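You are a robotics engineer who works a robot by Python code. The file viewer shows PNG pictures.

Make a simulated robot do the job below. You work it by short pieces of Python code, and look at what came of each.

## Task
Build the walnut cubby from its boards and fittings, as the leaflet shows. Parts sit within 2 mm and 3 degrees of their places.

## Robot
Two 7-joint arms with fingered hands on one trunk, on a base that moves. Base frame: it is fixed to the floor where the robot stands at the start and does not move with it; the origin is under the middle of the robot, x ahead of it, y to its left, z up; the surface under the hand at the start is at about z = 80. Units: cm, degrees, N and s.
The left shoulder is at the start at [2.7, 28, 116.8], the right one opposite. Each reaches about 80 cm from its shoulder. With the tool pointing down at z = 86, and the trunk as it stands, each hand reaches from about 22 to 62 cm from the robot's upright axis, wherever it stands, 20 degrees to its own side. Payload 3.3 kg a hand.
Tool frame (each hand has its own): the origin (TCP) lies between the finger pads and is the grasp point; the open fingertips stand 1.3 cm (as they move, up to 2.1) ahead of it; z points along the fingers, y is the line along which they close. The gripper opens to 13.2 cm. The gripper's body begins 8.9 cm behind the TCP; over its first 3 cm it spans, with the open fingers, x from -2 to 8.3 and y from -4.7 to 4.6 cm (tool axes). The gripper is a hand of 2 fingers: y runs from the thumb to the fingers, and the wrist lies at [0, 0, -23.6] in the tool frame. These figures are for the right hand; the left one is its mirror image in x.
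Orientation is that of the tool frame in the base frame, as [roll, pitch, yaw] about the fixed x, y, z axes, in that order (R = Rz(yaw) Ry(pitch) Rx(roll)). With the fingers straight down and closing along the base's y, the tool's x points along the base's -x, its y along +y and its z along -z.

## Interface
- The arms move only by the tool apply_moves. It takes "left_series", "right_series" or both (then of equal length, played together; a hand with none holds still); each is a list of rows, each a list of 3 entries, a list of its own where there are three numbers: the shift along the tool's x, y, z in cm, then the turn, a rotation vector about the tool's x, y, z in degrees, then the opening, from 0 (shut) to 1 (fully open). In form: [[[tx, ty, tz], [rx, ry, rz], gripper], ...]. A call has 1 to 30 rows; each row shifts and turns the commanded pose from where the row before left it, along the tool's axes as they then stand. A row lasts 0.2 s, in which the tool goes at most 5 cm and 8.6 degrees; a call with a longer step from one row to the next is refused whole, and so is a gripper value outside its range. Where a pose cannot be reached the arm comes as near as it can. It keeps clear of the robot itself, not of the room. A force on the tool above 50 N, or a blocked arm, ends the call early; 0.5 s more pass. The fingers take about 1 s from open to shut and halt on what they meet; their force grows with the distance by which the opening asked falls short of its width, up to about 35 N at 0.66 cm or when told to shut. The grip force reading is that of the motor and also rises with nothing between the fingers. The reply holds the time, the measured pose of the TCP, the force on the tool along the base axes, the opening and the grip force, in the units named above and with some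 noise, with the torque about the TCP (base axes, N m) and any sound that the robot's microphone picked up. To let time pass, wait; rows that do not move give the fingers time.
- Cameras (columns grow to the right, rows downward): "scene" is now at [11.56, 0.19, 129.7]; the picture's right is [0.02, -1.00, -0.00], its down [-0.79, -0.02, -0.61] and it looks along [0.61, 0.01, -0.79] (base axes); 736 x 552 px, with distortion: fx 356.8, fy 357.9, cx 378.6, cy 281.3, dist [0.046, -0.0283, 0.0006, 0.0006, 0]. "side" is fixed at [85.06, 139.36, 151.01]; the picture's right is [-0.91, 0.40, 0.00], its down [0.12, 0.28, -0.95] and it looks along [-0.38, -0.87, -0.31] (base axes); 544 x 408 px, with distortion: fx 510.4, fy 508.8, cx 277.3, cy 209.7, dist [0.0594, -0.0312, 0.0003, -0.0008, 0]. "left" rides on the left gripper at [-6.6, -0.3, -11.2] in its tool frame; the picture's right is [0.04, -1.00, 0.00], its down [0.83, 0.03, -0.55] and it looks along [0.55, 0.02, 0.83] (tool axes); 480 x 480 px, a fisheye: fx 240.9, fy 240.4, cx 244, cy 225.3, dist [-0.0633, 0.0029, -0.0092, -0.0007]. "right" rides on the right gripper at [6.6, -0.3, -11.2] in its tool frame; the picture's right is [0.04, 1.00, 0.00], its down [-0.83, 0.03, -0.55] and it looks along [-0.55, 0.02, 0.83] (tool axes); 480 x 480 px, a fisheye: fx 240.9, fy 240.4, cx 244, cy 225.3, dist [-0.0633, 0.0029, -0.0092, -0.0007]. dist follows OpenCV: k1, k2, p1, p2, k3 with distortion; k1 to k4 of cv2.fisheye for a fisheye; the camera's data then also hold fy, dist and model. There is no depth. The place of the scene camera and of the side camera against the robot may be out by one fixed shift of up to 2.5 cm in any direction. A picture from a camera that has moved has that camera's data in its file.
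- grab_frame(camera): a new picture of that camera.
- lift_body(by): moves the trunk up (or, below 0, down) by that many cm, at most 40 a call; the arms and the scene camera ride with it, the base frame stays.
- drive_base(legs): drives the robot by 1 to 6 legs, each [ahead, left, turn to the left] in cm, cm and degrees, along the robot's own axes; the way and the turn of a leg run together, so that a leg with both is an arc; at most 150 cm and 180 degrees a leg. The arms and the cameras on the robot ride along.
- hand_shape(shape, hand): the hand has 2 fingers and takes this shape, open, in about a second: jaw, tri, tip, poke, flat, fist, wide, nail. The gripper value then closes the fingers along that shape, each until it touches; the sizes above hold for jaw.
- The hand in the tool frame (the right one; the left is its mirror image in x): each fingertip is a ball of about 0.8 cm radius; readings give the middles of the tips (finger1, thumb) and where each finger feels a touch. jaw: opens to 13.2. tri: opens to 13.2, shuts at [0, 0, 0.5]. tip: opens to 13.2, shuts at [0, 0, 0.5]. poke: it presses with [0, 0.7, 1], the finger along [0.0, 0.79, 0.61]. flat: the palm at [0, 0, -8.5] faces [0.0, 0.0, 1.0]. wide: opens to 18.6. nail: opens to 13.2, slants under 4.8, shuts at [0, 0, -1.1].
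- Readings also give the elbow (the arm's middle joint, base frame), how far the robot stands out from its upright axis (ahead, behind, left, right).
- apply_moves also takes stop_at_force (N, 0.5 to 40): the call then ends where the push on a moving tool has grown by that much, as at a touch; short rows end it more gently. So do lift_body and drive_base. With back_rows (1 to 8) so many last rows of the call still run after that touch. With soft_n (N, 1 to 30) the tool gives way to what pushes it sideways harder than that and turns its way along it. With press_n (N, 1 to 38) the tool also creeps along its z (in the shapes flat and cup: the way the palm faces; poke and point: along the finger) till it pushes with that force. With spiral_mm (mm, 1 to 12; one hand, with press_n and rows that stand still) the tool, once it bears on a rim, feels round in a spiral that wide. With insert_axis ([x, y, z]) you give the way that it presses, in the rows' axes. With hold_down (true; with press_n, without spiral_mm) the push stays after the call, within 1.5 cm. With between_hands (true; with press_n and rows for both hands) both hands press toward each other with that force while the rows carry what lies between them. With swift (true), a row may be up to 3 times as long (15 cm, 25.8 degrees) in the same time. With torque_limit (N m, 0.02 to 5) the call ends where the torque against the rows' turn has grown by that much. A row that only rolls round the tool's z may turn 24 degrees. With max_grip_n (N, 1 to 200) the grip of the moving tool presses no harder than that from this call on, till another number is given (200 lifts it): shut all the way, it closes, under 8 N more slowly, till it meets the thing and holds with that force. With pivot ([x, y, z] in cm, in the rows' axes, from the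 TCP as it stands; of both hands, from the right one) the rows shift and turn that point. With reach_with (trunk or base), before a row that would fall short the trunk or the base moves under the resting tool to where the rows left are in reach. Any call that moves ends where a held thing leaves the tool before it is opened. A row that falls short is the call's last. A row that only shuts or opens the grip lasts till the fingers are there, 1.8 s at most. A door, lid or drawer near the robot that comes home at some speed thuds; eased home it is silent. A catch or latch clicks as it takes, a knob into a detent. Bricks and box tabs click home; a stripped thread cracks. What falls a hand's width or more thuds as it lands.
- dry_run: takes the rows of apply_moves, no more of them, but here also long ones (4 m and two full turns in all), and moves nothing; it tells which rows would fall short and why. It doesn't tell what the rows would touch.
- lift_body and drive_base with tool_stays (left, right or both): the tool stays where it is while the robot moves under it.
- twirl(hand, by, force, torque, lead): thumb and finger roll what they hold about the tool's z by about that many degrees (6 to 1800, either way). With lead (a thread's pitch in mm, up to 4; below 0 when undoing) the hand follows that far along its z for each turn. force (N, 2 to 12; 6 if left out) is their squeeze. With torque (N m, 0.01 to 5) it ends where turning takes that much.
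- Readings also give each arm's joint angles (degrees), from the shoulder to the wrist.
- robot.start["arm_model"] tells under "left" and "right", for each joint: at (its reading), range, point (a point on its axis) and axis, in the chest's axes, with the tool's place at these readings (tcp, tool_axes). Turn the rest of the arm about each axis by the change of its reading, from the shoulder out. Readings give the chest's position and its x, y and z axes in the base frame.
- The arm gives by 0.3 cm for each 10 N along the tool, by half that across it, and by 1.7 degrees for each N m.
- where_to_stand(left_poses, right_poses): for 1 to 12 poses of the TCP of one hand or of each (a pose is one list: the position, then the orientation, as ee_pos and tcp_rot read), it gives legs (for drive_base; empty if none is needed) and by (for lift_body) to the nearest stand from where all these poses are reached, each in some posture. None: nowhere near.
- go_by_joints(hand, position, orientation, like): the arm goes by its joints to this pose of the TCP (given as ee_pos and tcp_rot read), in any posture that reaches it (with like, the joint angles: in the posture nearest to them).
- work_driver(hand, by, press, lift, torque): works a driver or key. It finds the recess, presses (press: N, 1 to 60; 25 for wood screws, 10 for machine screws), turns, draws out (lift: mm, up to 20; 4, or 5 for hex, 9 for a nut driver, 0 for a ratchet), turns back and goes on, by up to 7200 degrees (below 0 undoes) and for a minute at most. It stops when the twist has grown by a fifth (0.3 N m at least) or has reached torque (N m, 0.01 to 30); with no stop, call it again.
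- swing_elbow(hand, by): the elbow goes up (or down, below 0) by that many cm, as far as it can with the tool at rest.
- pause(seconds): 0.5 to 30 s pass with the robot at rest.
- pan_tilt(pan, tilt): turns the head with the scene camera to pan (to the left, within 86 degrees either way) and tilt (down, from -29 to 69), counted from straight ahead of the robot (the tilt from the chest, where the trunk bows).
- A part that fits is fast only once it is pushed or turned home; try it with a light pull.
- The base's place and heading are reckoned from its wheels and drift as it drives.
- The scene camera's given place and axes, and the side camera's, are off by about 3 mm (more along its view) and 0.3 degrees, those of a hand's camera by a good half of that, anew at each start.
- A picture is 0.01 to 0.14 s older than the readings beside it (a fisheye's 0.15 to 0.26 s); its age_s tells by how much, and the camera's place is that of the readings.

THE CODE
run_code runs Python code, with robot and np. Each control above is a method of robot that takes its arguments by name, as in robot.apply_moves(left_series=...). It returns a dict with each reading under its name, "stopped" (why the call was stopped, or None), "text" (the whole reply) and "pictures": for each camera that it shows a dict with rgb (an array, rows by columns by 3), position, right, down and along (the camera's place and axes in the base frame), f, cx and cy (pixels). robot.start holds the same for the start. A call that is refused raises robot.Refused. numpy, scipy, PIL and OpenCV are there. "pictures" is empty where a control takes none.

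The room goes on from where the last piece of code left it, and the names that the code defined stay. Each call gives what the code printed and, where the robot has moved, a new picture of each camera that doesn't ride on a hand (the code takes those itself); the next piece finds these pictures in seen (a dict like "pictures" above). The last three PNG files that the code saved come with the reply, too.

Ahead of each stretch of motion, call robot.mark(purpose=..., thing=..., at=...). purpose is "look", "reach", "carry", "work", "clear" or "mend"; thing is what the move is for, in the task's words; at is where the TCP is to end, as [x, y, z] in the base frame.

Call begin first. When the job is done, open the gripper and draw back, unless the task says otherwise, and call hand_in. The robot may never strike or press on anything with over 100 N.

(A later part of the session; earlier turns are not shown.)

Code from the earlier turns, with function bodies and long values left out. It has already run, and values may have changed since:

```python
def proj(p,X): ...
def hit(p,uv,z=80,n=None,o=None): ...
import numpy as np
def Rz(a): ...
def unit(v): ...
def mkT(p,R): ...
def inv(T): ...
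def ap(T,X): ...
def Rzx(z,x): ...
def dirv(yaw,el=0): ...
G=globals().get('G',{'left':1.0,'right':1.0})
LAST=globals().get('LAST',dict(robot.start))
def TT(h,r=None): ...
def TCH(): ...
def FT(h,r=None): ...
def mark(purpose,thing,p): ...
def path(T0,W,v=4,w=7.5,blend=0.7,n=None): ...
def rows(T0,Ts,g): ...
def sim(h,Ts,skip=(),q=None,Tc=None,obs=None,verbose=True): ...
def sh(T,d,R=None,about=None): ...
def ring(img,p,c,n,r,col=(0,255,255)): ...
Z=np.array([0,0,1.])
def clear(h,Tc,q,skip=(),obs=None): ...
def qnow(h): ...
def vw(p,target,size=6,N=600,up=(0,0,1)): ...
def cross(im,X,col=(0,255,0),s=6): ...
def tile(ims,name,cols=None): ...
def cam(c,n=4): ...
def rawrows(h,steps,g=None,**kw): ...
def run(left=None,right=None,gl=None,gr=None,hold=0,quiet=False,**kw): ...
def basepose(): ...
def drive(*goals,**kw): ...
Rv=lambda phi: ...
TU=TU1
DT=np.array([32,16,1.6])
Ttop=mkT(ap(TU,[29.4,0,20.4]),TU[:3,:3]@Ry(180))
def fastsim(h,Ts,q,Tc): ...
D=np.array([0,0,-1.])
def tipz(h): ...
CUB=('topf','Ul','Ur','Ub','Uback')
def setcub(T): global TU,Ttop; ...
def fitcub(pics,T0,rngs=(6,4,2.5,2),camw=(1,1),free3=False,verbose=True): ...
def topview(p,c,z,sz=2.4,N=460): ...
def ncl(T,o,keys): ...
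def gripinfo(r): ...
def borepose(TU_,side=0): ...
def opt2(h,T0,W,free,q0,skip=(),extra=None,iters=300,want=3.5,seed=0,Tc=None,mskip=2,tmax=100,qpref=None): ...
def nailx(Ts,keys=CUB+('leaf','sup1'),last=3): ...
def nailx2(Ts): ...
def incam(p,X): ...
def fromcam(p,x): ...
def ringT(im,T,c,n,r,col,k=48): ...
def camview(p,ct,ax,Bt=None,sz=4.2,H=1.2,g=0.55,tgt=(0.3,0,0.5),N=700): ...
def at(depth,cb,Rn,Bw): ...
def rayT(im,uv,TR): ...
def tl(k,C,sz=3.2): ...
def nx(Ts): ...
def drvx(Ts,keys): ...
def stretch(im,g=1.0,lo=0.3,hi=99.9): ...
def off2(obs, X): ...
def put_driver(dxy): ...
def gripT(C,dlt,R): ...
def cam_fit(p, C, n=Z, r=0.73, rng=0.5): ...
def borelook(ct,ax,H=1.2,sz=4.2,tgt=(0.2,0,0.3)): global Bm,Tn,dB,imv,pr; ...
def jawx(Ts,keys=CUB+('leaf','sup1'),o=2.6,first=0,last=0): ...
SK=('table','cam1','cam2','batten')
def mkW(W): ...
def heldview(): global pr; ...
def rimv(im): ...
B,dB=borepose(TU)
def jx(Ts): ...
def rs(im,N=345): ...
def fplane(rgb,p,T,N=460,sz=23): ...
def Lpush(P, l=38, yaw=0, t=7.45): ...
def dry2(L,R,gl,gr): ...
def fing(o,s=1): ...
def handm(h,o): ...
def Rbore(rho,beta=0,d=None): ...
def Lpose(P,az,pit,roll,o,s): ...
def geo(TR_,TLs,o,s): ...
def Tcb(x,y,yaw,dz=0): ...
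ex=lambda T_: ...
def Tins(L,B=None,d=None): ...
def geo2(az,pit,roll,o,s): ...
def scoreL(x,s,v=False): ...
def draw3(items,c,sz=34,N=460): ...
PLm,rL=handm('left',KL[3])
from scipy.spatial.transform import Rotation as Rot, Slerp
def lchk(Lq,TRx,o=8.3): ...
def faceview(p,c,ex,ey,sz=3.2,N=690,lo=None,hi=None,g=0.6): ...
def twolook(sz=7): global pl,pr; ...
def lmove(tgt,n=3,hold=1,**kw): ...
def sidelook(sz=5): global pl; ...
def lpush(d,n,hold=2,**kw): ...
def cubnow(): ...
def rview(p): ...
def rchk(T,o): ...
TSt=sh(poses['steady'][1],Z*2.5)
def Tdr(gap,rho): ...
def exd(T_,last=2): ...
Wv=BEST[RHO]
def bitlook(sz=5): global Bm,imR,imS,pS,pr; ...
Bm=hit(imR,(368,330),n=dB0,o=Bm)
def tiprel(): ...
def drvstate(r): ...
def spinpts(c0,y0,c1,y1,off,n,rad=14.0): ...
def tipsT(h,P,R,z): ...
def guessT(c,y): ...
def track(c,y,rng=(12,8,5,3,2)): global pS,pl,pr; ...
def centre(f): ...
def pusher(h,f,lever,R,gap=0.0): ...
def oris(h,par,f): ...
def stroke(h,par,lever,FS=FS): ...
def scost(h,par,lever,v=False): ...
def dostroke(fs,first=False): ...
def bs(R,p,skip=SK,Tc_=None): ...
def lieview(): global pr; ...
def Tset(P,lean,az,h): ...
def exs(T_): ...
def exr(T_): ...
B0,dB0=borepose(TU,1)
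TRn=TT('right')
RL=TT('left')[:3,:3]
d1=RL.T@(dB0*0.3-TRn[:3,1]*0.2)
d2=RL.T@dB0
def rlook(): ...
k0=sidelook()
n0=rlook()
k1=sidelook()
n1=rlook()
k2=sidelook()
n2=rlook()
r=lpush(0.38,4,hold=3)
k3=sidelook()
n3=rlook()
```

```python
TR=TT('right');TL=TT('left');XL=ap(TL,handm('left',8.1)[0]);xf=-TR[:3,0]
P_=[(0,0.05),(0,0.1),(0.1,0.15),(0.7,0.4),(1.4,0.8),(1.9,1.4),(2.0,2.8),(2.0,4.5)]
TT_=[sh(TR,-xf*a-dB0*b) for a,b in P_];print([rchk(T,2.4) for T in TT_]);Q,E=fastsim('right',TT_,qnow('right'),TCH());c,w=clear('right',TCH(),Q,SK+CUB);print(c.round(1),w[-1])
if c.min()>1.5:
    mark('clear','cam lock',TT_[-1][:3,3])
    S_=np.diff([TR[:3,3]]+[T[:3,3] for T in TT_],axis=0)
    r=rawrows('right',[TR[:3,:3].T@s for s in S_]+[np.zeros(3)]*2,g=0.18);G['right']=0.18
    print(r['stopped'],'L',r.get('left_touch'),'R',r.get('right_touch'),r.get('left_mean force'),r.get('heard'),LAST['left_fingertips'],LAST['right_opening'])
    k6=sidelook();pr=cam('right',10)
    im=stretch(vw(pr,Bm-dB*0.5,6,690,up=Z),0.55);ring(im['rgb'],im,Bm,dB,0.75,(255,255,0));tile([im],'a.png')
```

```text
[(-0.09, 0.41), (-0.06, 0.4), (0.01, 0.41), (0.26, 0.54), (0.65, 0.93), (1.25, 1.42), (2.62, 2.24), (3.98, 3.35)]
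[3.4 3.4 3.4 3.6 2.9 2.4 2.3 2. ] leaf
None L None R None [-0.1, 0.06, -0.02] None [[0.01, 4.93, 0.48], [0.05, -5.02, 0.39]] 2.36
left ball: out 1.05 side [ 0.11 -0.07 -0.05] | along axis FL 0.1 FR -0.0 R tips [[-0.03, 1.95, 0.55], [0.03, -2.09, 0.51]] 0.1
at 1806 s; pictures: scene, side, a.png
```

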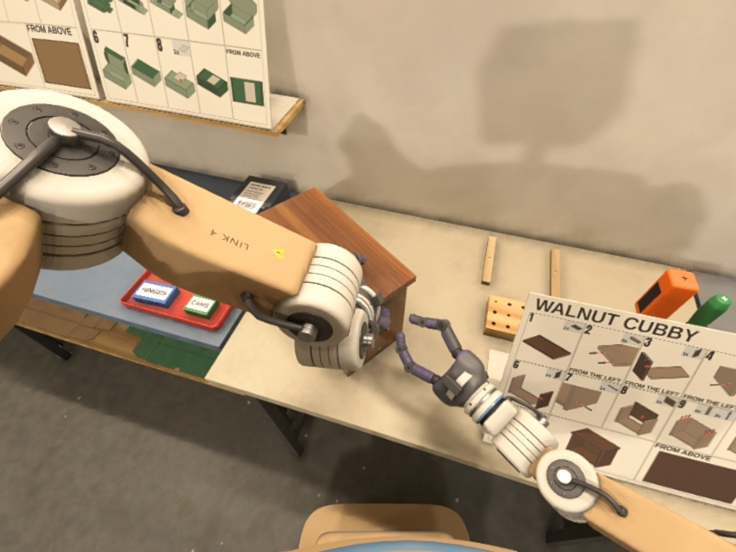

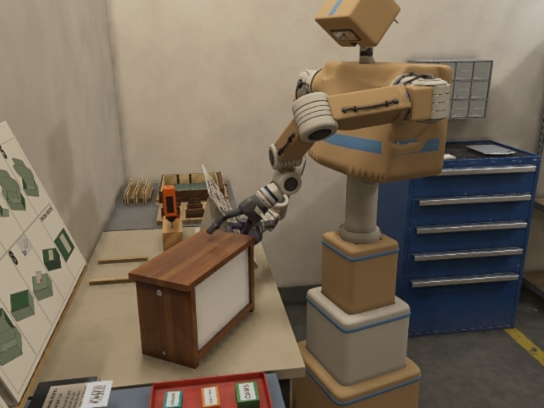

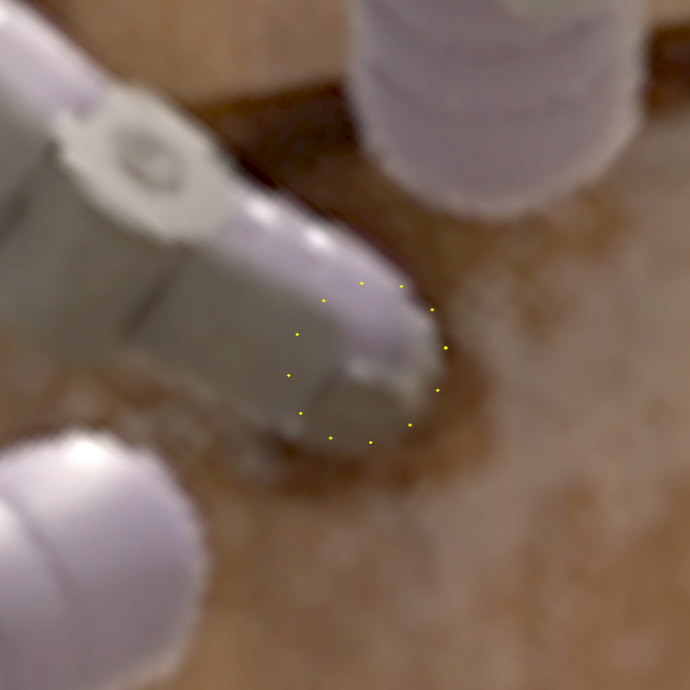

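```python
mark('work','cam lock',TT('left')[:3,3]+dB0*0.7)
r=lpush(0.72,6,hold=3);print(LAST['left_fingertips']);k7=sidelook();p4=cubnow()
```

```text
None L [[-0.24, 4.65, 0.74], None] R None [-1.98, -2.39, 0.18] None
[[0.01, 5.1, 0.45], [0.05, -5.02, 0.39]]
left ball: out 0.57 side [ 0.01 -0.01 -0.14] | along axis FL -2.7 FR -0.7 R tips [[-0.03, 1.95, 0.55], [0.03, -2.09, 0.51]] 0.1
bore now: along 0.18 in tool [-2.1   0.07  6.07]
at 1808 s; pictures: scene, side
```

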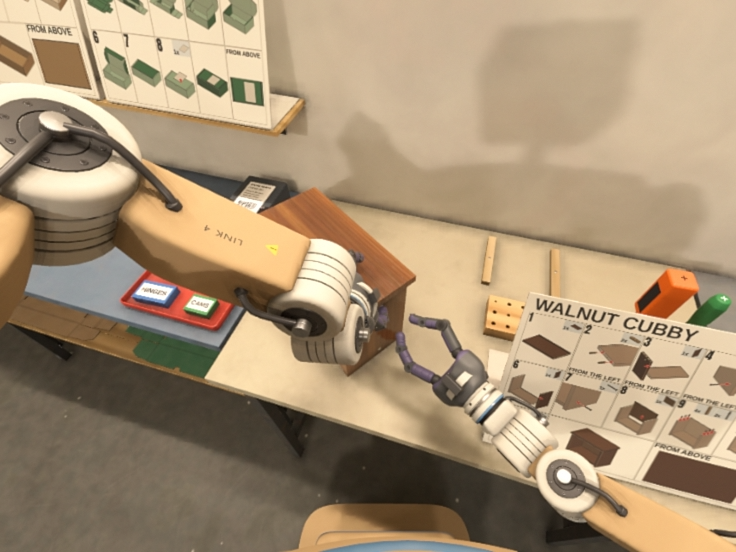

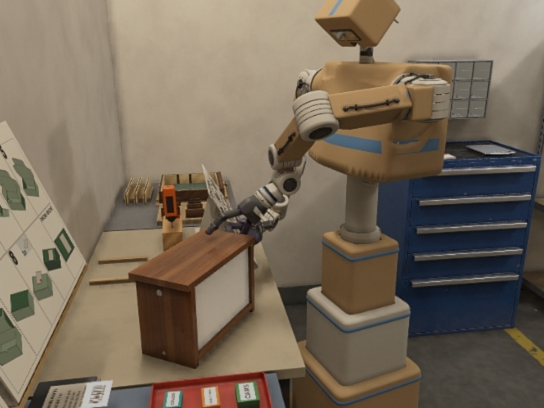

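```python
TL=TT('left');xr=unit(np.cos(np.radians(48))*Z+np.sin(np.radians(48))*np.cross(Z,dB0));W=[sh(TL,-dB0*1.4),sh(TL,-dB0*2.8+xr*3.3),sh(TL,-dB0*2.2+xr*3.5+Z*6.5)]
Lq=path(TL,W,v=1.6);lchk(Lq,TT('right'));mark('clear','cam lock',W[-1][:3,3])
r=run(left=Lq);print(r.get('heard'))
pr=cam('right',12);Tn,qs_=fitcub([pr],TU,rngs=(4,3,2),camw=(1.5,1.5));Bq,dq=borepose(Tn,1);Bm=fromcam(pr,incam(qs_[0],Bq));print(Bm.round(2))
tile([faceview(pr,Bm,-np.cross(Z,dB0),Z,sz=3.2,g=0.7)],'a.png')
```

```text
cub [0.1 1.1 1.2 1.2 1.2 1.4 2.4 3.6 4.2] 
 rh  [3.4 3.1 3.5 4.3 5.3 6.4 7.6 8.8 9.3]
t 1810.4 stopped: None chest z 137.49 {}
  left p [ 39.41  26.94 109.94] z [0.777, 0.031, -0.629] y [-0.512, -0.55, -0.66] F [0.1 0.  0.4] M [-0.03 -0.03 -0.02] open 8.1 gf 0.1 tips [[0.03, 4.92, 0.51], [0.05, -5.02, 0.39]] q [102, -6, -119, 112, -73, -49, 52]
None
n 189 mad 0.08 centre [48.92 37.6 ] yaw -125.05 d [0.09 0.26 0.41] cams [[-0.0, -0.0, -0.01, 0.27, 0.09, -0.0]]
[40.71 25.06 97.43]
at 1810 s; pictures: scene, side, a.png
```

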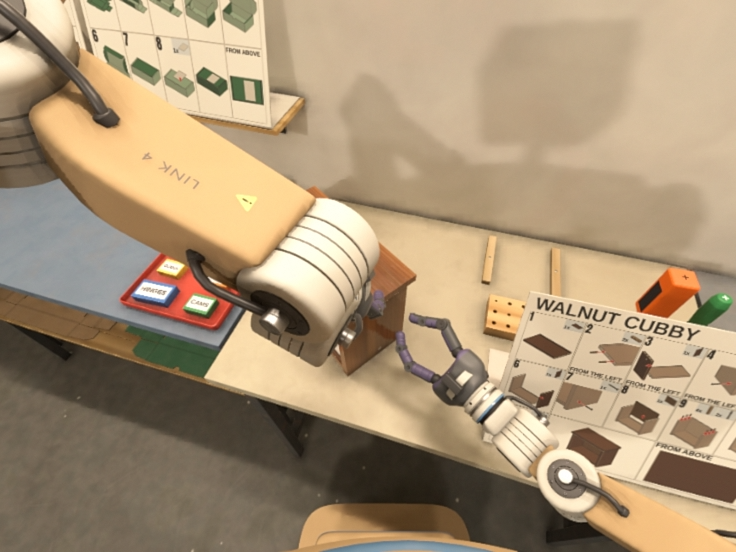

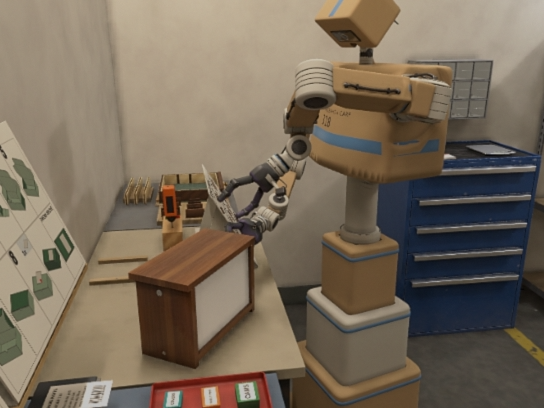

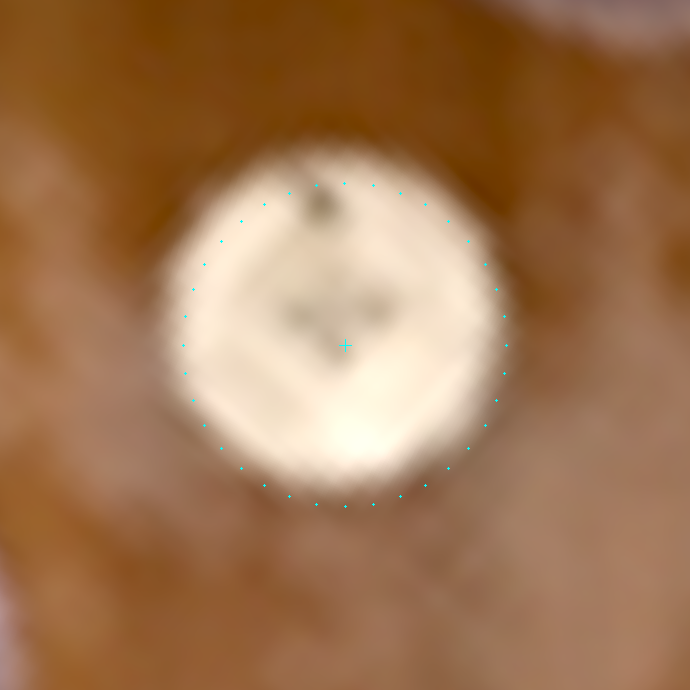

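```python
setcub(Tn);B0,dB0=borepose(TU,1);Tc=TCH();bp=basepose();Tb=mkT([bp[0],bp[1],0],Rz(bp[2]));bL=(5.4,17.6,14.0,0);Tc2=Tcb(*bL);Mb=Tc2@inv(Tc)
TSt2=TSt.copy();TSt2[:2,3]=ap(Ttop,DT/2)[:2]+[-0.2,0.1];TSt2[2,3]=105.6
TL0=TT('left');ql0=qnow('left');Lp=path(TL0,[inv(Mb)@TSt2],v=2.5,w=6);sim('left',Lp,skip=SK);lchk(Lp,TT('right'),o=4)
TR0=TT('right');q=qnow('right')
for f in np.linspace(0,1,5)[1:]:
    Tx=Tcb(*[bp[i]+(bL[i]-bp[i])*f for i in range(3)]);Qx,Ex=fastsim('right',[TR0],q,Tx);q=Qx[-1];print(q.round(),clear('right',Tx,Qx,SK))
XL=ap(TSt2,handm('left',1)[0]);PRm,rR=handm('right',3)
def exr(T_):
    e=jawx(T_,o=4);return np.minimum(e,[ (np.linalg.norm(ap(T,PRm)[:,None]-XL[None],axis=-1)-rR[:,None]-rL[None]).min() for T in T_])
TDh2=mkT([55.75,-23.6,107],Rv(-5));sl=Slerp([0,1],Rot.from_matrix([TR0[:3,:3],TDh2[:3,:3]]))
W=[mkT(p,sl(f).as_matrix()) for p,f in (([35,19,102],0.08),([38,16,110],0.3),([47,10,112],0.55),([54,-4,109],0.82))]+[TDh2]
Wf=opt2('right',TR0,W,[0,1,2,3],q,skip=SK,extra=exr,iters=500,want=3.0,Tc=Tc2,tmax=80)
Rq=path(TR0,Wf,v=4,w=8);print(len(Rq));Q,E=fastsim('right',Rq,q,Tc2);c,w=clear('right',Tc2,Q,SK);print(list(zip(c.round(1).tolist(),w)))
for T in Rq[::2]: print(np.round(T[:3,3],1),np.round(T[:3,2],2),np.round(T[:3,0],2))
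```

```text
sim left n 11 err 0.0@0 clear 6.0 self@0 margin 13 j5@0 qend [  96.    9. -107.   80.  -65.   -1.   43.]
 cub [5.3 5.  4.7 4.4 4.2 3.9 3.6 3.4 3.1 2.9 2.7] 
 rh  [10.9 10.9 10.8 10.8 10.8 10.9 11.  11.1 11.2 11.4 11.4]
[   3.   19.  -55.   79.   16.   21. -116.] (array([1.92]), ['leaf'])
[  -1.   22.  -55.   83.   18.   21. -118.] (array([1.92]), ['leaf'])
[  -5.   24.  -56.   86.   19.   22. -119.] (array([1.92]), ['leaf'])
[  -8.   26.  -56.   89.   21.   23. -120.] (array([1.92]), ['leaf'])
J 17.3 L 17 clear 1.1 self@2 extra 3.8 margin 3 err 0.0 [ 103.   60. -113.   73.  -81.    9. -149.]
J 6.8 L 18 clear 2.7 leaf@0 extra 3.0 margin 3 err 0.0 [ 114.   57. -134.   77.  -70.   18. -143.]
20
[(2.5, 'leaf'), (3.3, 'sup1'), (4.2, 'sup1'), (3.0, 'self'), (4.8, 'self'), (3.1, 'leaf'), (3.7, 'leaf'), (4.9, 'leaf'), (4.4, 'leaf'), (5.1, 'leaf'), (6.4, 'leaf'), (7.6, 'leaf'), (8.7, 'leaf'), (9.3, 'leaf'), (9.7, 'leaf'), (9.6, 'drv'), (8.8, 'drv'), (8.3, 'drv'), (8.0, 'drv'), (8.0, 'drv')]
[37.8 19.9 97.3] [0.54 0.84 0.01] [ 0.62 -0.39 -0.69]
[ 34.8  22.9 103.1] [0.38 0.92 0.06] [ 0.73 -0.26 -0.64]
[ 37.6  22.6 108.6] [ 0.22  0.97 -0.03] [ 0.8  -0.2  -0.57]
[ 42.6  17.6 111. ] [ 0.09  0.97 -0.23] [ 0.82 -0.21 -0.53]
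[ 47.3  11.5 112.5] [-0.04  0.9  -0.44] [ 0.84 -0.21 -0.5 ]
[ 49.4   4.2 113. ] [-0.21  0.77 -0.6 ] [ 0.83 -0.18 -0.53]
[ 50.5  -3.5 113. ] [-0.38  0.6  -0.7 ] [ 0.81 -0.15 -0.57]
[ 52.  -10.1 111.4] [-0.34  0.42 -0.84] [ 0.88 -0.17 -0.44]
[ 53.8 -16.4 109.4] [-0.2   0.22 -0.95] [ 0.96 -0.16 -0.23]
[ 55.4 -22.3 107.4] [-0.04  0.04 -1.  ] [ 0.99 -0.1  -0.04]
at 1810 s; pictures: none, as the robot has not moved
```

```python
mark('reach','electric driver',TDh2[:3,3])
r=run(left=Lp,gl=np.linspace(0.4,0,6))
r=drive(bL[:3],tool_stays='right');print(TT('left')[:3,3].round(1),tipz('left'),TT('right')[:3,3].round(1))
Tc=TCH();Rq=path(TT('right'),Wf,v=4,w=8);sim('right',Rq,skip=SK)
d_=robot.dry_run(right_series=rows(TT('right'),Rq,np.full(len(Rq),0.43)))['text'];print(d_)
```

```text
t 1813.0 stopped: None chest z 137.33 {}
  left p [ 39.98  32.09 105.61] z [0.239, -0.067, -0.969] y [-0.252, -0.968, 0.005] F [-0.2  0.3 -0.5] M [-0.03  0.    0.03] open 0.01 gf 34.9 tips [[0.05, 0.54, 0.54], [-0.01, -0.5, 0.33]] q [96, 9, -105, 82, -66, -2, 44]
base [ 4.94 17.78 14.3 ] None None
[ 48.5  37.6 105.6] 104.2615473710762 [38.5 18.9 96.3]
sim right n 20 err 0.0@15 clear 2.2 leaf@0 margin 1 j5@11 qend [ 112.   57. -130.   75.  -72.   17. -145.]
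every row is in reach
right fingertips at the last pose, as now bent (base frame): [[49.5, -36.5, 106.5], [50.7, -32.6, 106.4]]
at 1816 s; pictures: scene, side
```

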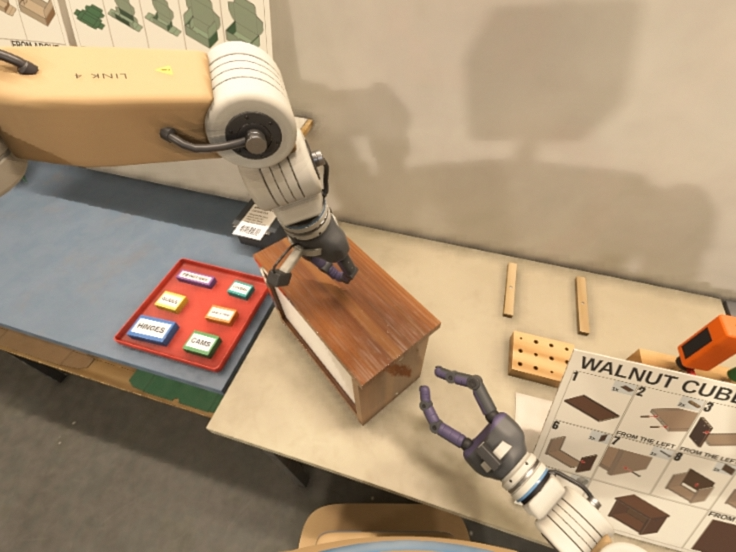

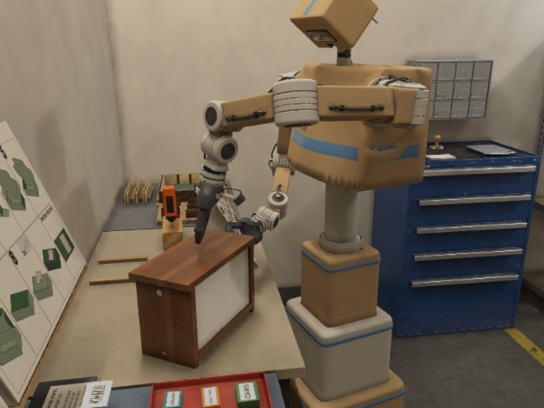

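```python
r=run(right=Rq,gr=np.r_[[0.18]*6,np.linspace(0.2,0.43,5)],hold=1,max_grip_n=200);print(r.get('heard'))
pr=cam('right',8);T=pr['TR'];Dc=np.array([55.75,-23.6,102.4])
im=vw(pr,Dc,12,690,up=T[:3,0]);cross(im,Dc,(0,255,0))
for t in LAST['right_fingertips']: cross(im,ap(T,t),(0,255,255))
tile([im,topview(pr,Dc,102.4,7,690)],'a.png')
```

```text
t 1820.6 stopped: None chest z 137.58 {}
  right p [ 55.71 -23.49 106.81] z [0.002, 0.003, -1.0] y [-0.085, -0.996, -0.003] F [-0.2 -0.   0.5] M [-0.02 -0.01  0.04] open 5.58 gf 0.1 tips [[0.04, 3.62, 0.49], [0.02, -3.68, 0.46]] q [116, 58, -135, 79, -69, 17, -142]
None
at 1821 s; pictures: scene, side, a.png
```

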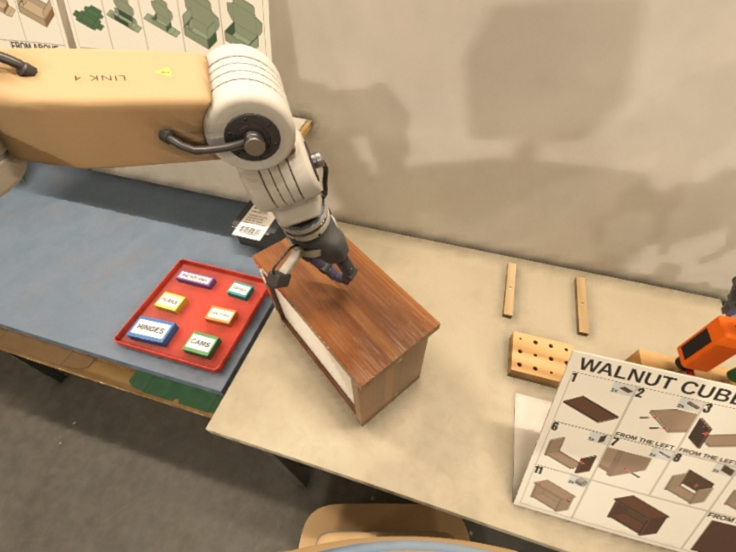

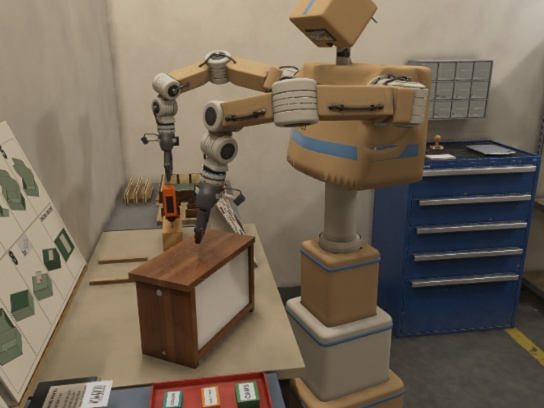

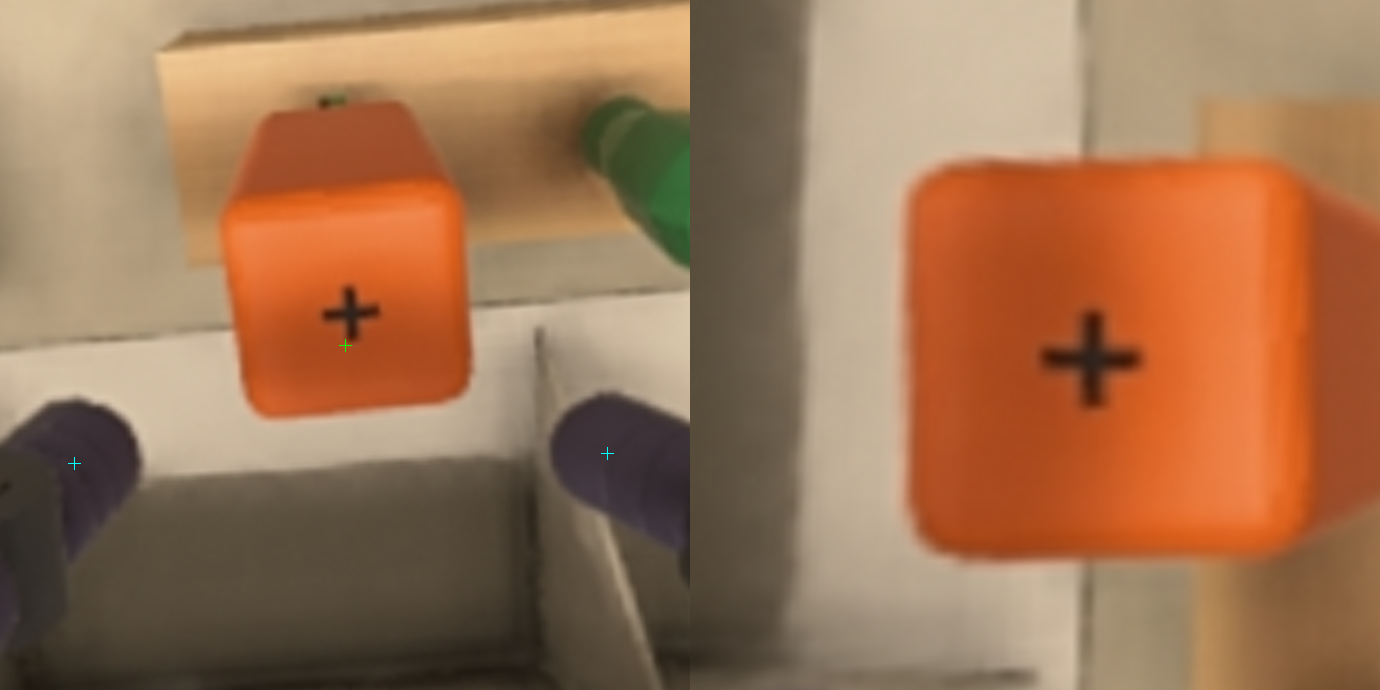

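```python
Dt=np.array([56.33,-23.73,102.4]);zd=unit(np.array([55.8,-23.65,86.5])-Dt);Rd=Rzx(zd,dirv(0.3,0))
Pz=lambda z:Dt+zd*(z-102.4)/zd[2]
mark('reach','electric driver',Pz(93.5))
r=run(right=path(TT('right'),[mkT(Pz(104.3),Rd),mkT(Pz(94.6),Rd)],v=2.5),gr=0.43,quiet=True);gripinfo(r)
r=rawrows('right',[[0,0,0.2]]*8,stop_at_force=3);gripinfo(r)
if TT('right')[2,3]<93.9:
    r=rawrows('right',[np.zeros(3)]*2,g=0.0,max_grip_n=200);G['right']=0.0;gripinfo(r)
TR0=TT('right');q0=qnow('right');Tc=TCH();TIP=np.array([0.05,0.3,13.0])
TLn=TT('left');XL=ap(TLn,handm('left',0.5)[0]);qL=qnow('left');Tl=sh(TR0,Z*10.5+np.array([0.1,0,0]))
Q,E=fastsim('right',path(TR0,[Tl]),q0,Tc);ql_=Q[-1]
Te=Tdr(2.2,180);W=[sh(w,np.array([-0.5,-1.5,0])*f) for w,f in zip(Wv[:4],(0,0,0.5,1))]+[Tdr(5.5,180),Te]
Wv2=opt2('right',Tl,W,[0,1,2,3],ql_,skip=SK+('drv',),extra=exd,iters=400,want=3.0,tmax=60)
Ts=path(TR0,[sh(TR0,Z*7.5+np.array([0.1,0,0])),Tl],v=2.5)+path(Tl,Wv2,v=4,w=7.5);print(len(Ts));sim('right',Ts,skip=SK+('drv','green'));print(exd(Ts)[5:].round(1))
for T in Ts[4::2]: print(np.round(T[:3,3],1),'tip',ap(T,TIP).round(1))
print(robot.dry_run(right_series=rows(TR0,Ts[1::2]+[Ts[-1]],np.zeros(len(Ts[1::2])+1)))['text'])
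```

```text
p [ 56.18 -23.76  94.62] F [ 0.2 -0.9  0.2] None touch None tips [[0.04, 3.62, 0.49], [0.02, -3.68, 0.46]] open 5.58 gf 0.1
p [ 56.08 -23.76  93.6 ] F [ 0.2 -0.6  1.9] stopped in row 8 (right hand): the force on the tool changed by as much as was asked; the commanded pose now lies on the row's line, as far along as the tool got touch [[-0.25, 2.25, -8.61], None] tips [[0.04, 3.62, 0.49], [0.02, -3.68, 0.46]] open 5.58 gf 0.1
p [ 56.1  -23.75  93.6 ] F [ 0.6  0.1 -0.8] None touch [[-0.12, 2.16, 0.42], [0.09, -2.35, 0.39]] tips [[-0.04, 2.54, 0.38], [-0.06, -2.8, 0.39]] open 4.08 gf 34.7
J 2.5 L 19 clear 2.9 self@12 extra 3.0 margin 12 err 0.0 [   7.   40. -105.   95.   66.   18.  -59.]
J 2.3 L 19 clear 3.0 leaf@9 extra 3.2 margin 14 err 0.0 [  4.  40. -99.  96.  62.  20. -61.]
28
sim right n 28 err 0.0@23 clear 2.5 leaf@20 margin 14 j5@7 qend [   4.   40. -100.   96.   63.   20.  -61.]
[4.  5.5 8.1 6.8 5.8 5.2 4.7 4.5 4.4 4.6 5.8 7.2 7.2 6.3 5.3 5.2 5.  4.2 3.4 3.1 3.5 5.  4. ]
[ 56.2 -23.8 103.2] tip [ 55.8 -24.1  90.2]
[ 55.7 -22.4 104.4] tip [ 55.2 -22.3  91.4]
[ 53.5 -16.1 105.7] tip [ 52.5 -14.   92.9]
[ 52.3  -9.7 107.8] tip [50.3 -5.4 95.7]
[ 52.2  -3.4 110.7] tip [48.8  2.9 99.8]
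[ 50.4   1.6 113.8] tip [ 46.8  10.1 104.6]
[ 46.9   5.3 116.4] tip [ 44.2  15.6 108.9]
[ 42.9   7.2 114.2] tip [ 41.8  18.8 108.4]
[ 38.8   8.7 110.9] tip [ 39.6  21.  106.9]
[ 34.8  10.1 107.6] tip [ 37.7  22.5 105.2]
[ 31.8  10.3 102.5] tip [ 37.2  22.1 101.5]
[31.7 11.5 97.9] tip [38.8 22.4 97.8]
every row is in reach
right fingertips at the last pose, as now bent (base frame): [[33.1, 7.6, 97.4], [36.7, 3.7, 97.4]]
at 1826 s; pictures: scene, side
```

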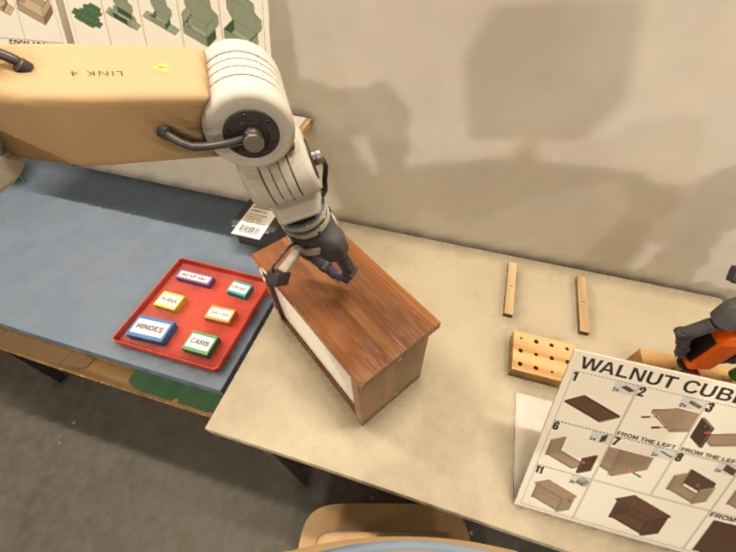

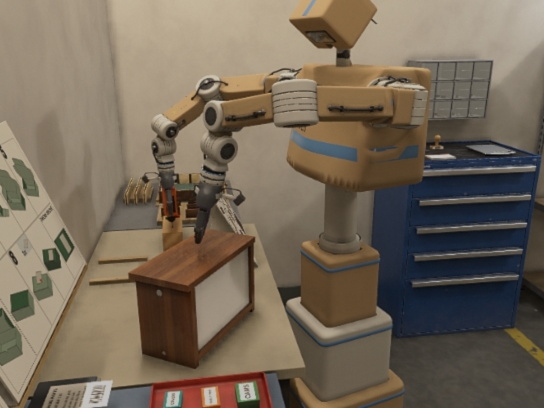

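```python
mark('carry','electric driver',Ts[-1][:3,3])
Lp=[TLn]*18+path(TLn,[sh(TLn,-Z*(tipz('left')-102.2))],n=8)
r=run(left=Lp,right=Ts,gl=0.0,gr=0.0,hold=1);print(tipz('left'),r.get('heard'))
mark('work','cubby (hold it down)',TT('left')[:3,3]-Z*1.0)
ax=TT('left')[:3,:3].T@D
r=rawrows('left',[ax*0.25]*2+[np.zeros(3)]*5,press_n=30,hold_down=True,insert_axis=[float(v) for v in ax]);print(r['stopped'],FT('left')[0].round(1),tipz('left'))
pr=cam('right',10);TR=pr['TR']
Tn,qs_=fitcub([pr],TU,rngs=(6,4,3,2),camw=(1.5,1.5));Bq,dq=borepose(Tn,1);Bm=fromcam(pr,incam(qs_[0],Bq));print(Bm.round(2),ap(inv(TR),Bm).round(2))
bitlook(5)
```

```text
t 1832.6 stopped: None chest z 137.4 {'right_touch': [[-0.1, 2.25, 0.38], [0.15, -2.09, 0.36]]}
  left p [ 48.53  37.56 103.52] z [0.239, -0.068, -0.969] y [-0.26, -0.966, 0.003] F [ 0.3 -0.  -0.5] M [-0.05  0.02 -0.02] open 0.01 gf 34.6 tips [[0.05, 0.54, 0.54], [0.06, -0.49, 0.23]] q [93, 9, -106, 80, -64, -4, 42]
  right p [32.36 12.41 97.33] z [0.574, 0.819, 0.003] y [-0.819, 0.574, -0.001] F [ 0.   0.3 -2.7] M [ 0.05 -0.03 -0.01] open 3.98 gf 35.1 tips [[-0.04, 2.54, 0.38], [0.02, -2.56, 0.4]] q [3, 40, -96, 95, 61, 21, -61]
102.21122850639486 None
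None [-2.8  0.8 28.4] 101.71164749369625
n 133 mad 0.07 centre [49.04 37.46] yaw -125.35 d [ 0.12 -0.13 -0.3 ] cams [[-0.0, 0.0, -0.08, 0.07, 0.21, 0.0]]
[40.75 24.95 97.61] [-0.05  0.24 15.16]
at 1834 s; pictures: scene, side, a.png
```

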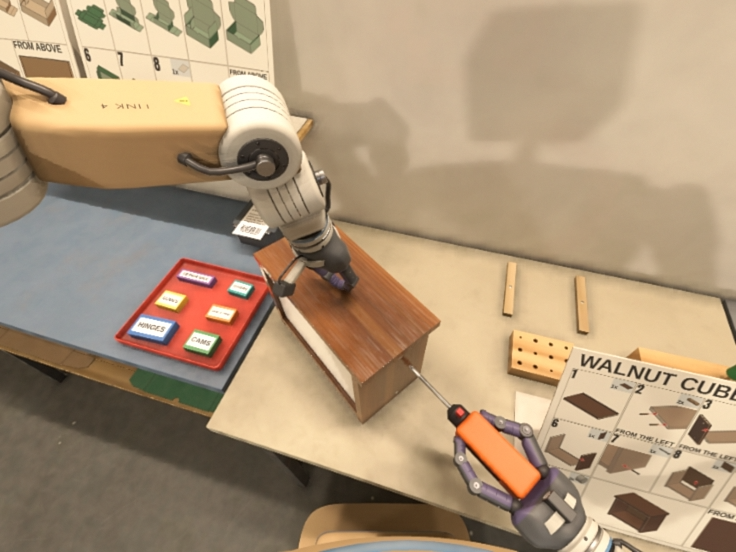

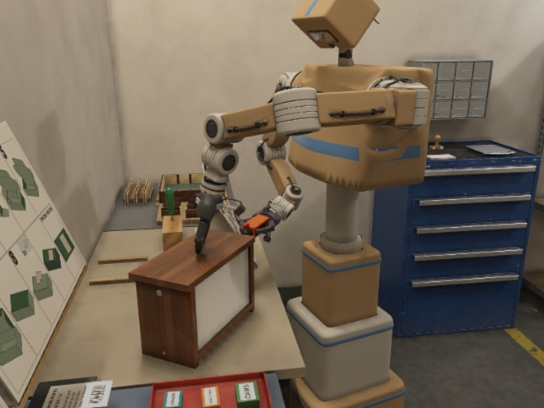

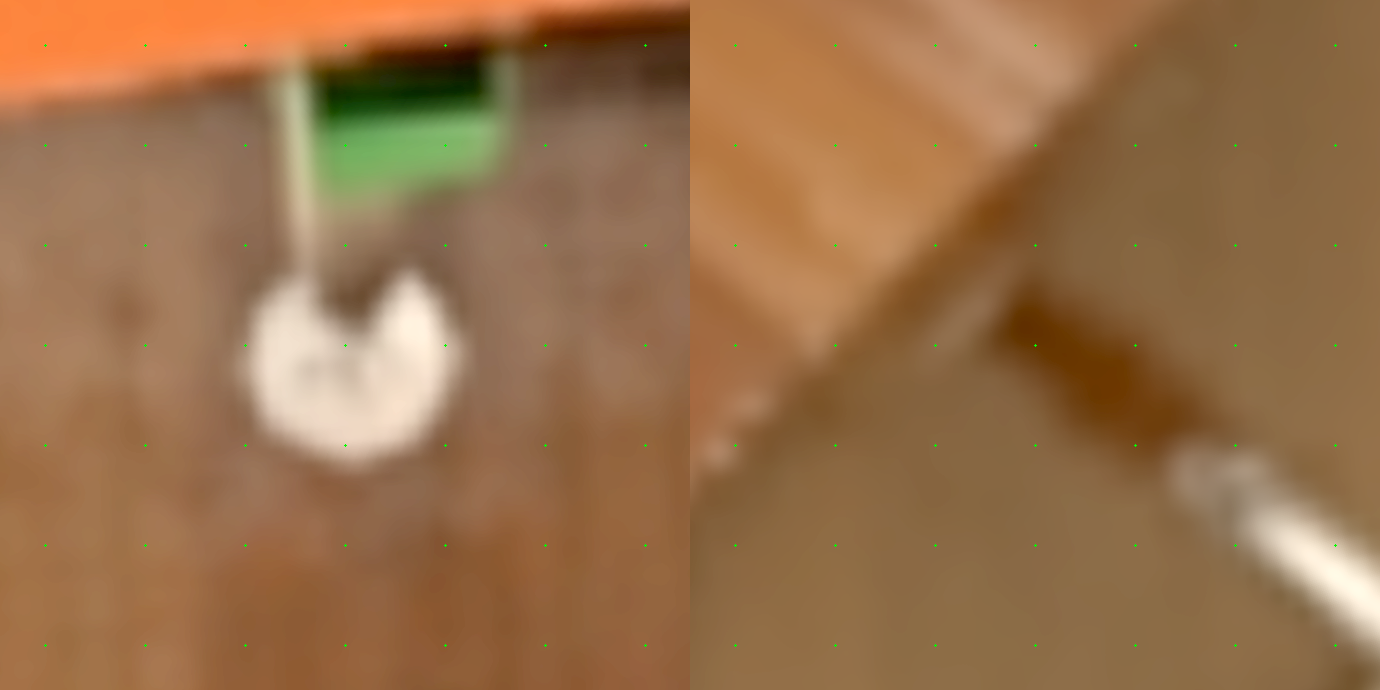

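```python
import inspect
bitlook(4)
print(TT('right').round(2), LAST['right_fingertips'], LAST.keys())
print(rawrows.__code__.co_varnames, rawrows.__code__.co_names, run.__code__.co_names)
```

```text
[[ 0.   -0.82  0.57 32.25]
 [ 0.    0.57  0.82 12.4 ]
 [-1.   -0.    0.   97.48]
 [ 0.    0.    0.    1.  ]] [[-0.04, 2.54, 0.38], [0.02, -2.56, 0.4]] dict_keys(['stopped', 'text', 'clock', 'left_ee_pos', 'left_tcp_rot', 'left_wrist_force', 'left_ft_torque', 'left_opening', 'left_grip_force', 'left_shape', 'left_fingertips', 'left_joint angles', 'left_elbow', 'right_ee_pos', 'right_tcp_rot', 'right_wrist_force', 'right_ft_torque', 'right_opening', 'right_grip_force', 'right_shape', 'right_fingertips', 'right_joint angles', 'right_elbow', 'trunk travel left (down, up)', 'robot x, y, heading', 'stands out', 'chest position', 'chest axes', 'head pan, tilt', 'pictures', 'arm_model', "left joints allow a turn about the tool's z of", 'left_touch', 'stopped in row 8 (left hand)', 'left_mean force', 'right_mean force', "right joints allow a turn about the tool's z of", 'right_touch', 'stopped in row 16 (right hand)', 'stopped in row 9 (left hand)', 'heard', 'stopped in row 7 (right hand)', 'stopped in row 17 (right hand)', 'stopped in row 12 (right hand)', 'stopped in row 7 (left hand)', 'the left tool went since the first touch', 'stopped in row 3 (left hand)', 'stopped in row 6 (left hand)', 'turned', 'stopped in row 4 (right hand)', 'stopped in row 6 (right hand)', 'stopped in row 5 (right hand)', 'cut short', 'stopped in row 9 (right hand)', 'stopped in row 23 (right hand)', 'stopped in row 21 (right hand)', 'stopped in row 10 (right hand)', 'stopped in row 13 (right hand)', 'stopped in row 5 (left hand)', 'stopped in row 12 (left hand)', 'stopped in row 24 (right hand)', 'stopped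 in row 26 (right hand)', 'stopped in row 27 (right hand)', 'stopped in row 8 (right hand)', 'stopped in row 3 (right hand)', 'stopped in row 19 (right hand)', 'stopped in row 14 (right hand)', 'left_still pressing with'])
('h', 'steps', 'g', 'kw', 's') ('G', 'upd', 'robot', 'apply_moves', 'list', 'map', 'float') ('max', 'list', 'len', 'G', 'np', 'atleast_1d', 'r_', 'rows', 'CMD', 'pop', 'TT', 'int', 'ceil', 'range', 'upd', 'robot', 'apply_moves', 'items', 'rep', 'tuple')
at 1834 s; pictures: a.png
```

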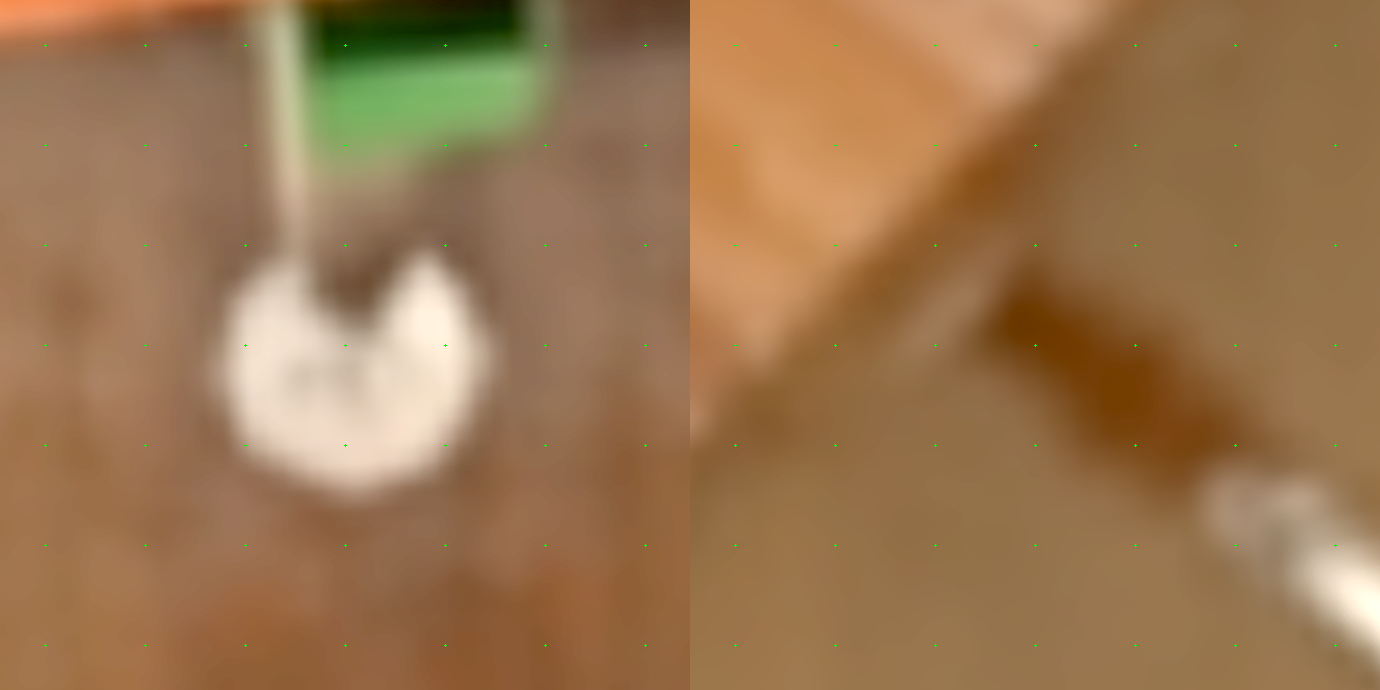

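```python
pr=cam('right',12);pS=cam('scene',16);pD=cam('side',16)
ims=[stretch(vw(pr,Bm-dB0*1.5,12,690,up=Z),0.7),stretch(vw(pS,Bm-dB0*1.5,12,690,up=Z),0.7)]
imR2,imS2=ims
tile(ims,'a.png')
tile([pr,pS],'b.png')
TR=pr['TR'];print(TR.round(2))
```

```text
Traceback (most recent call last):
  File "code717", line 5, in <module>
    tile([pr,pS],'b.png')
    ~~~~^^^^^^^^^^^^^^^^^
ValueError: all the input array dimensions except for the concatenation axis must match exactly, but along dimension 0, the array at index 0 has size 480 and the array at index 1 has size 552
at 1834 s; pictures: a.png
```

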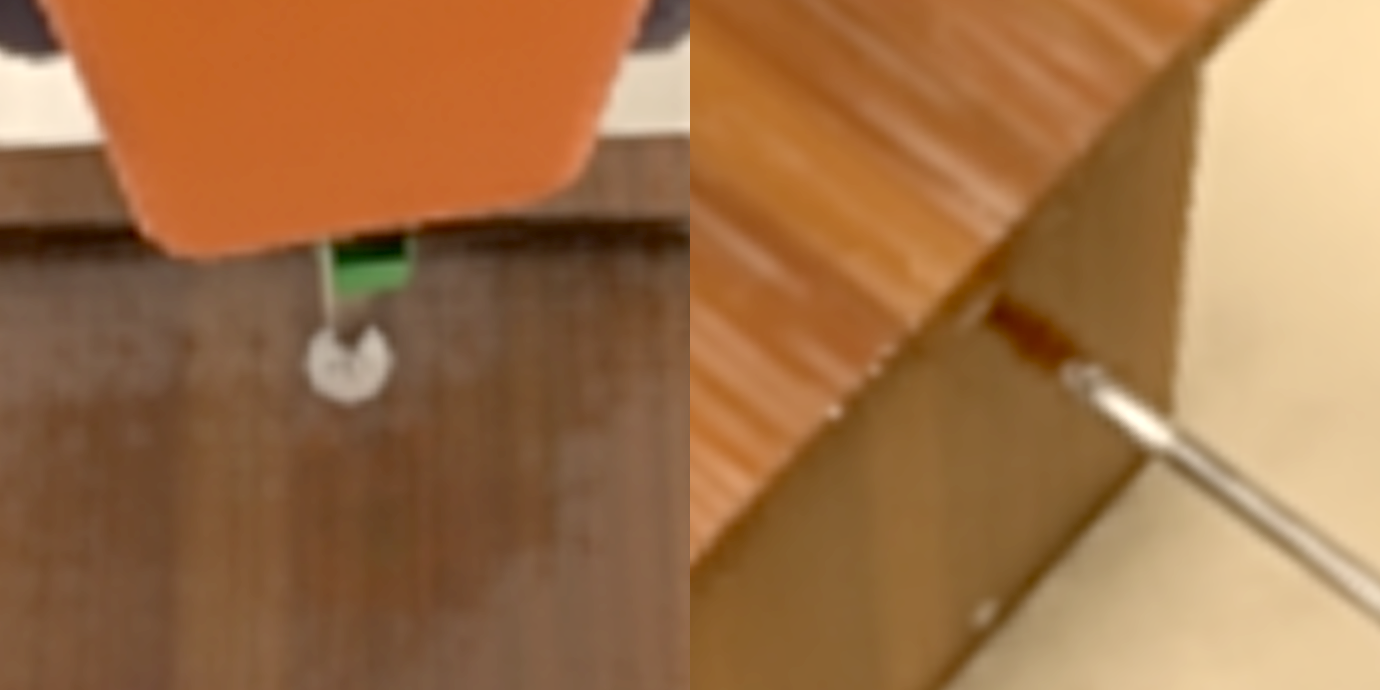

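```python
TR=pr['TR'];Ti=np.linalg.inv(TR)
for L in (12.6,13.0,13.4):
    P=hit(imR2,(350,346),n=TR[:3,2],o=ap(TR,[0,0,L]));print(L,ap(Ti,P).round(2),proj(imS2,P).round(0))
print(proj(imS2,Bm),proj(imR2,Bm), ap(Ti,Bm))
P=hit(imR2,(349,364),n=dB0,o=Bm);print(P,ap(Ti,P))
x=off2([(imR2,(350,346),(349,364)),(imS2,(1066-690,370),(975-690,310))],Bm);print(x@np.c_[dB0,np.cross(Z,dB0),Z])
```

```text
12.6 [ 0.24  0.13 12.6 ] [396. 383.]
13.0 [ 0.13  0.14 13.  ] [378. 368.]
13.4 [ 0.03  0.15 13.4 ] [360. 352.]
[279.35 295.36] [347.07 366.68] [-0.05  0.24 15.16]
[40.78 24.93 97.66] [-0.1   0.2  15.16]
res [ 0.05 -0.04  0.02 -0.05  0.04 -0.02]
[-1.92 -0.12 -0.16]
at 1834 s; pictures: none, as the robot has not moved
```

```python
TIPn=np.array([0.13,0.14,13.0])
T=TT('right');T2=T.copy();T2[:3,:3]=Rbore(180)
T2[:3,3]=np.array([40.78,24.93,97.65])-dB0*0.45-T2[:3,:3]@TIPn
print(T2.round(2))
mark('work','cam B with the driver',T2[:3,3])
r=run(right=path(T,[T2],v=0.6),gr=0,stop_at_force=5)
drvstate(r);bitlook(3)
```

```text
[[-0.   -0.82  0.57 33.17]
 [ 0.    0.57  0.82 13.84]
 [-1.    0.    0.   97.78]
 [ 0.    0.    0.    1.  ]]
t 1836.1 stopped: None chest z 137.41 {'left_still pressing with': 30, 'right_touch': [[-0.04, 2.21, 0.39], [0.15, -2.06, 0.36]]}
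  right p [33.17 13.95 97.64] z [0.574, 0.819, -0.003] y [-0.819, 0.574, -0.002] F [-0.8 -0.1 -3.2] M [ 0.03 -0.04  0.  ] open 3.98 gf 34.4 tips [[-0.04, 2.54, 0.38], [0.02, -2.56, 0.4]] q [5, 39, -96, 96, 58, 18, -62]
None heard None tip [-0.36  0.04 -0.13] F [-0.5  0.6 -3.2] M [-0.02 -0.05  0.  ] left [-4.6  1.6 30.6] [[-0.04, 2.54, 0.38], [0.02, -2.56, 0.4]] 1836.1
at 1836 s; pictures: scene, side, a.png
```

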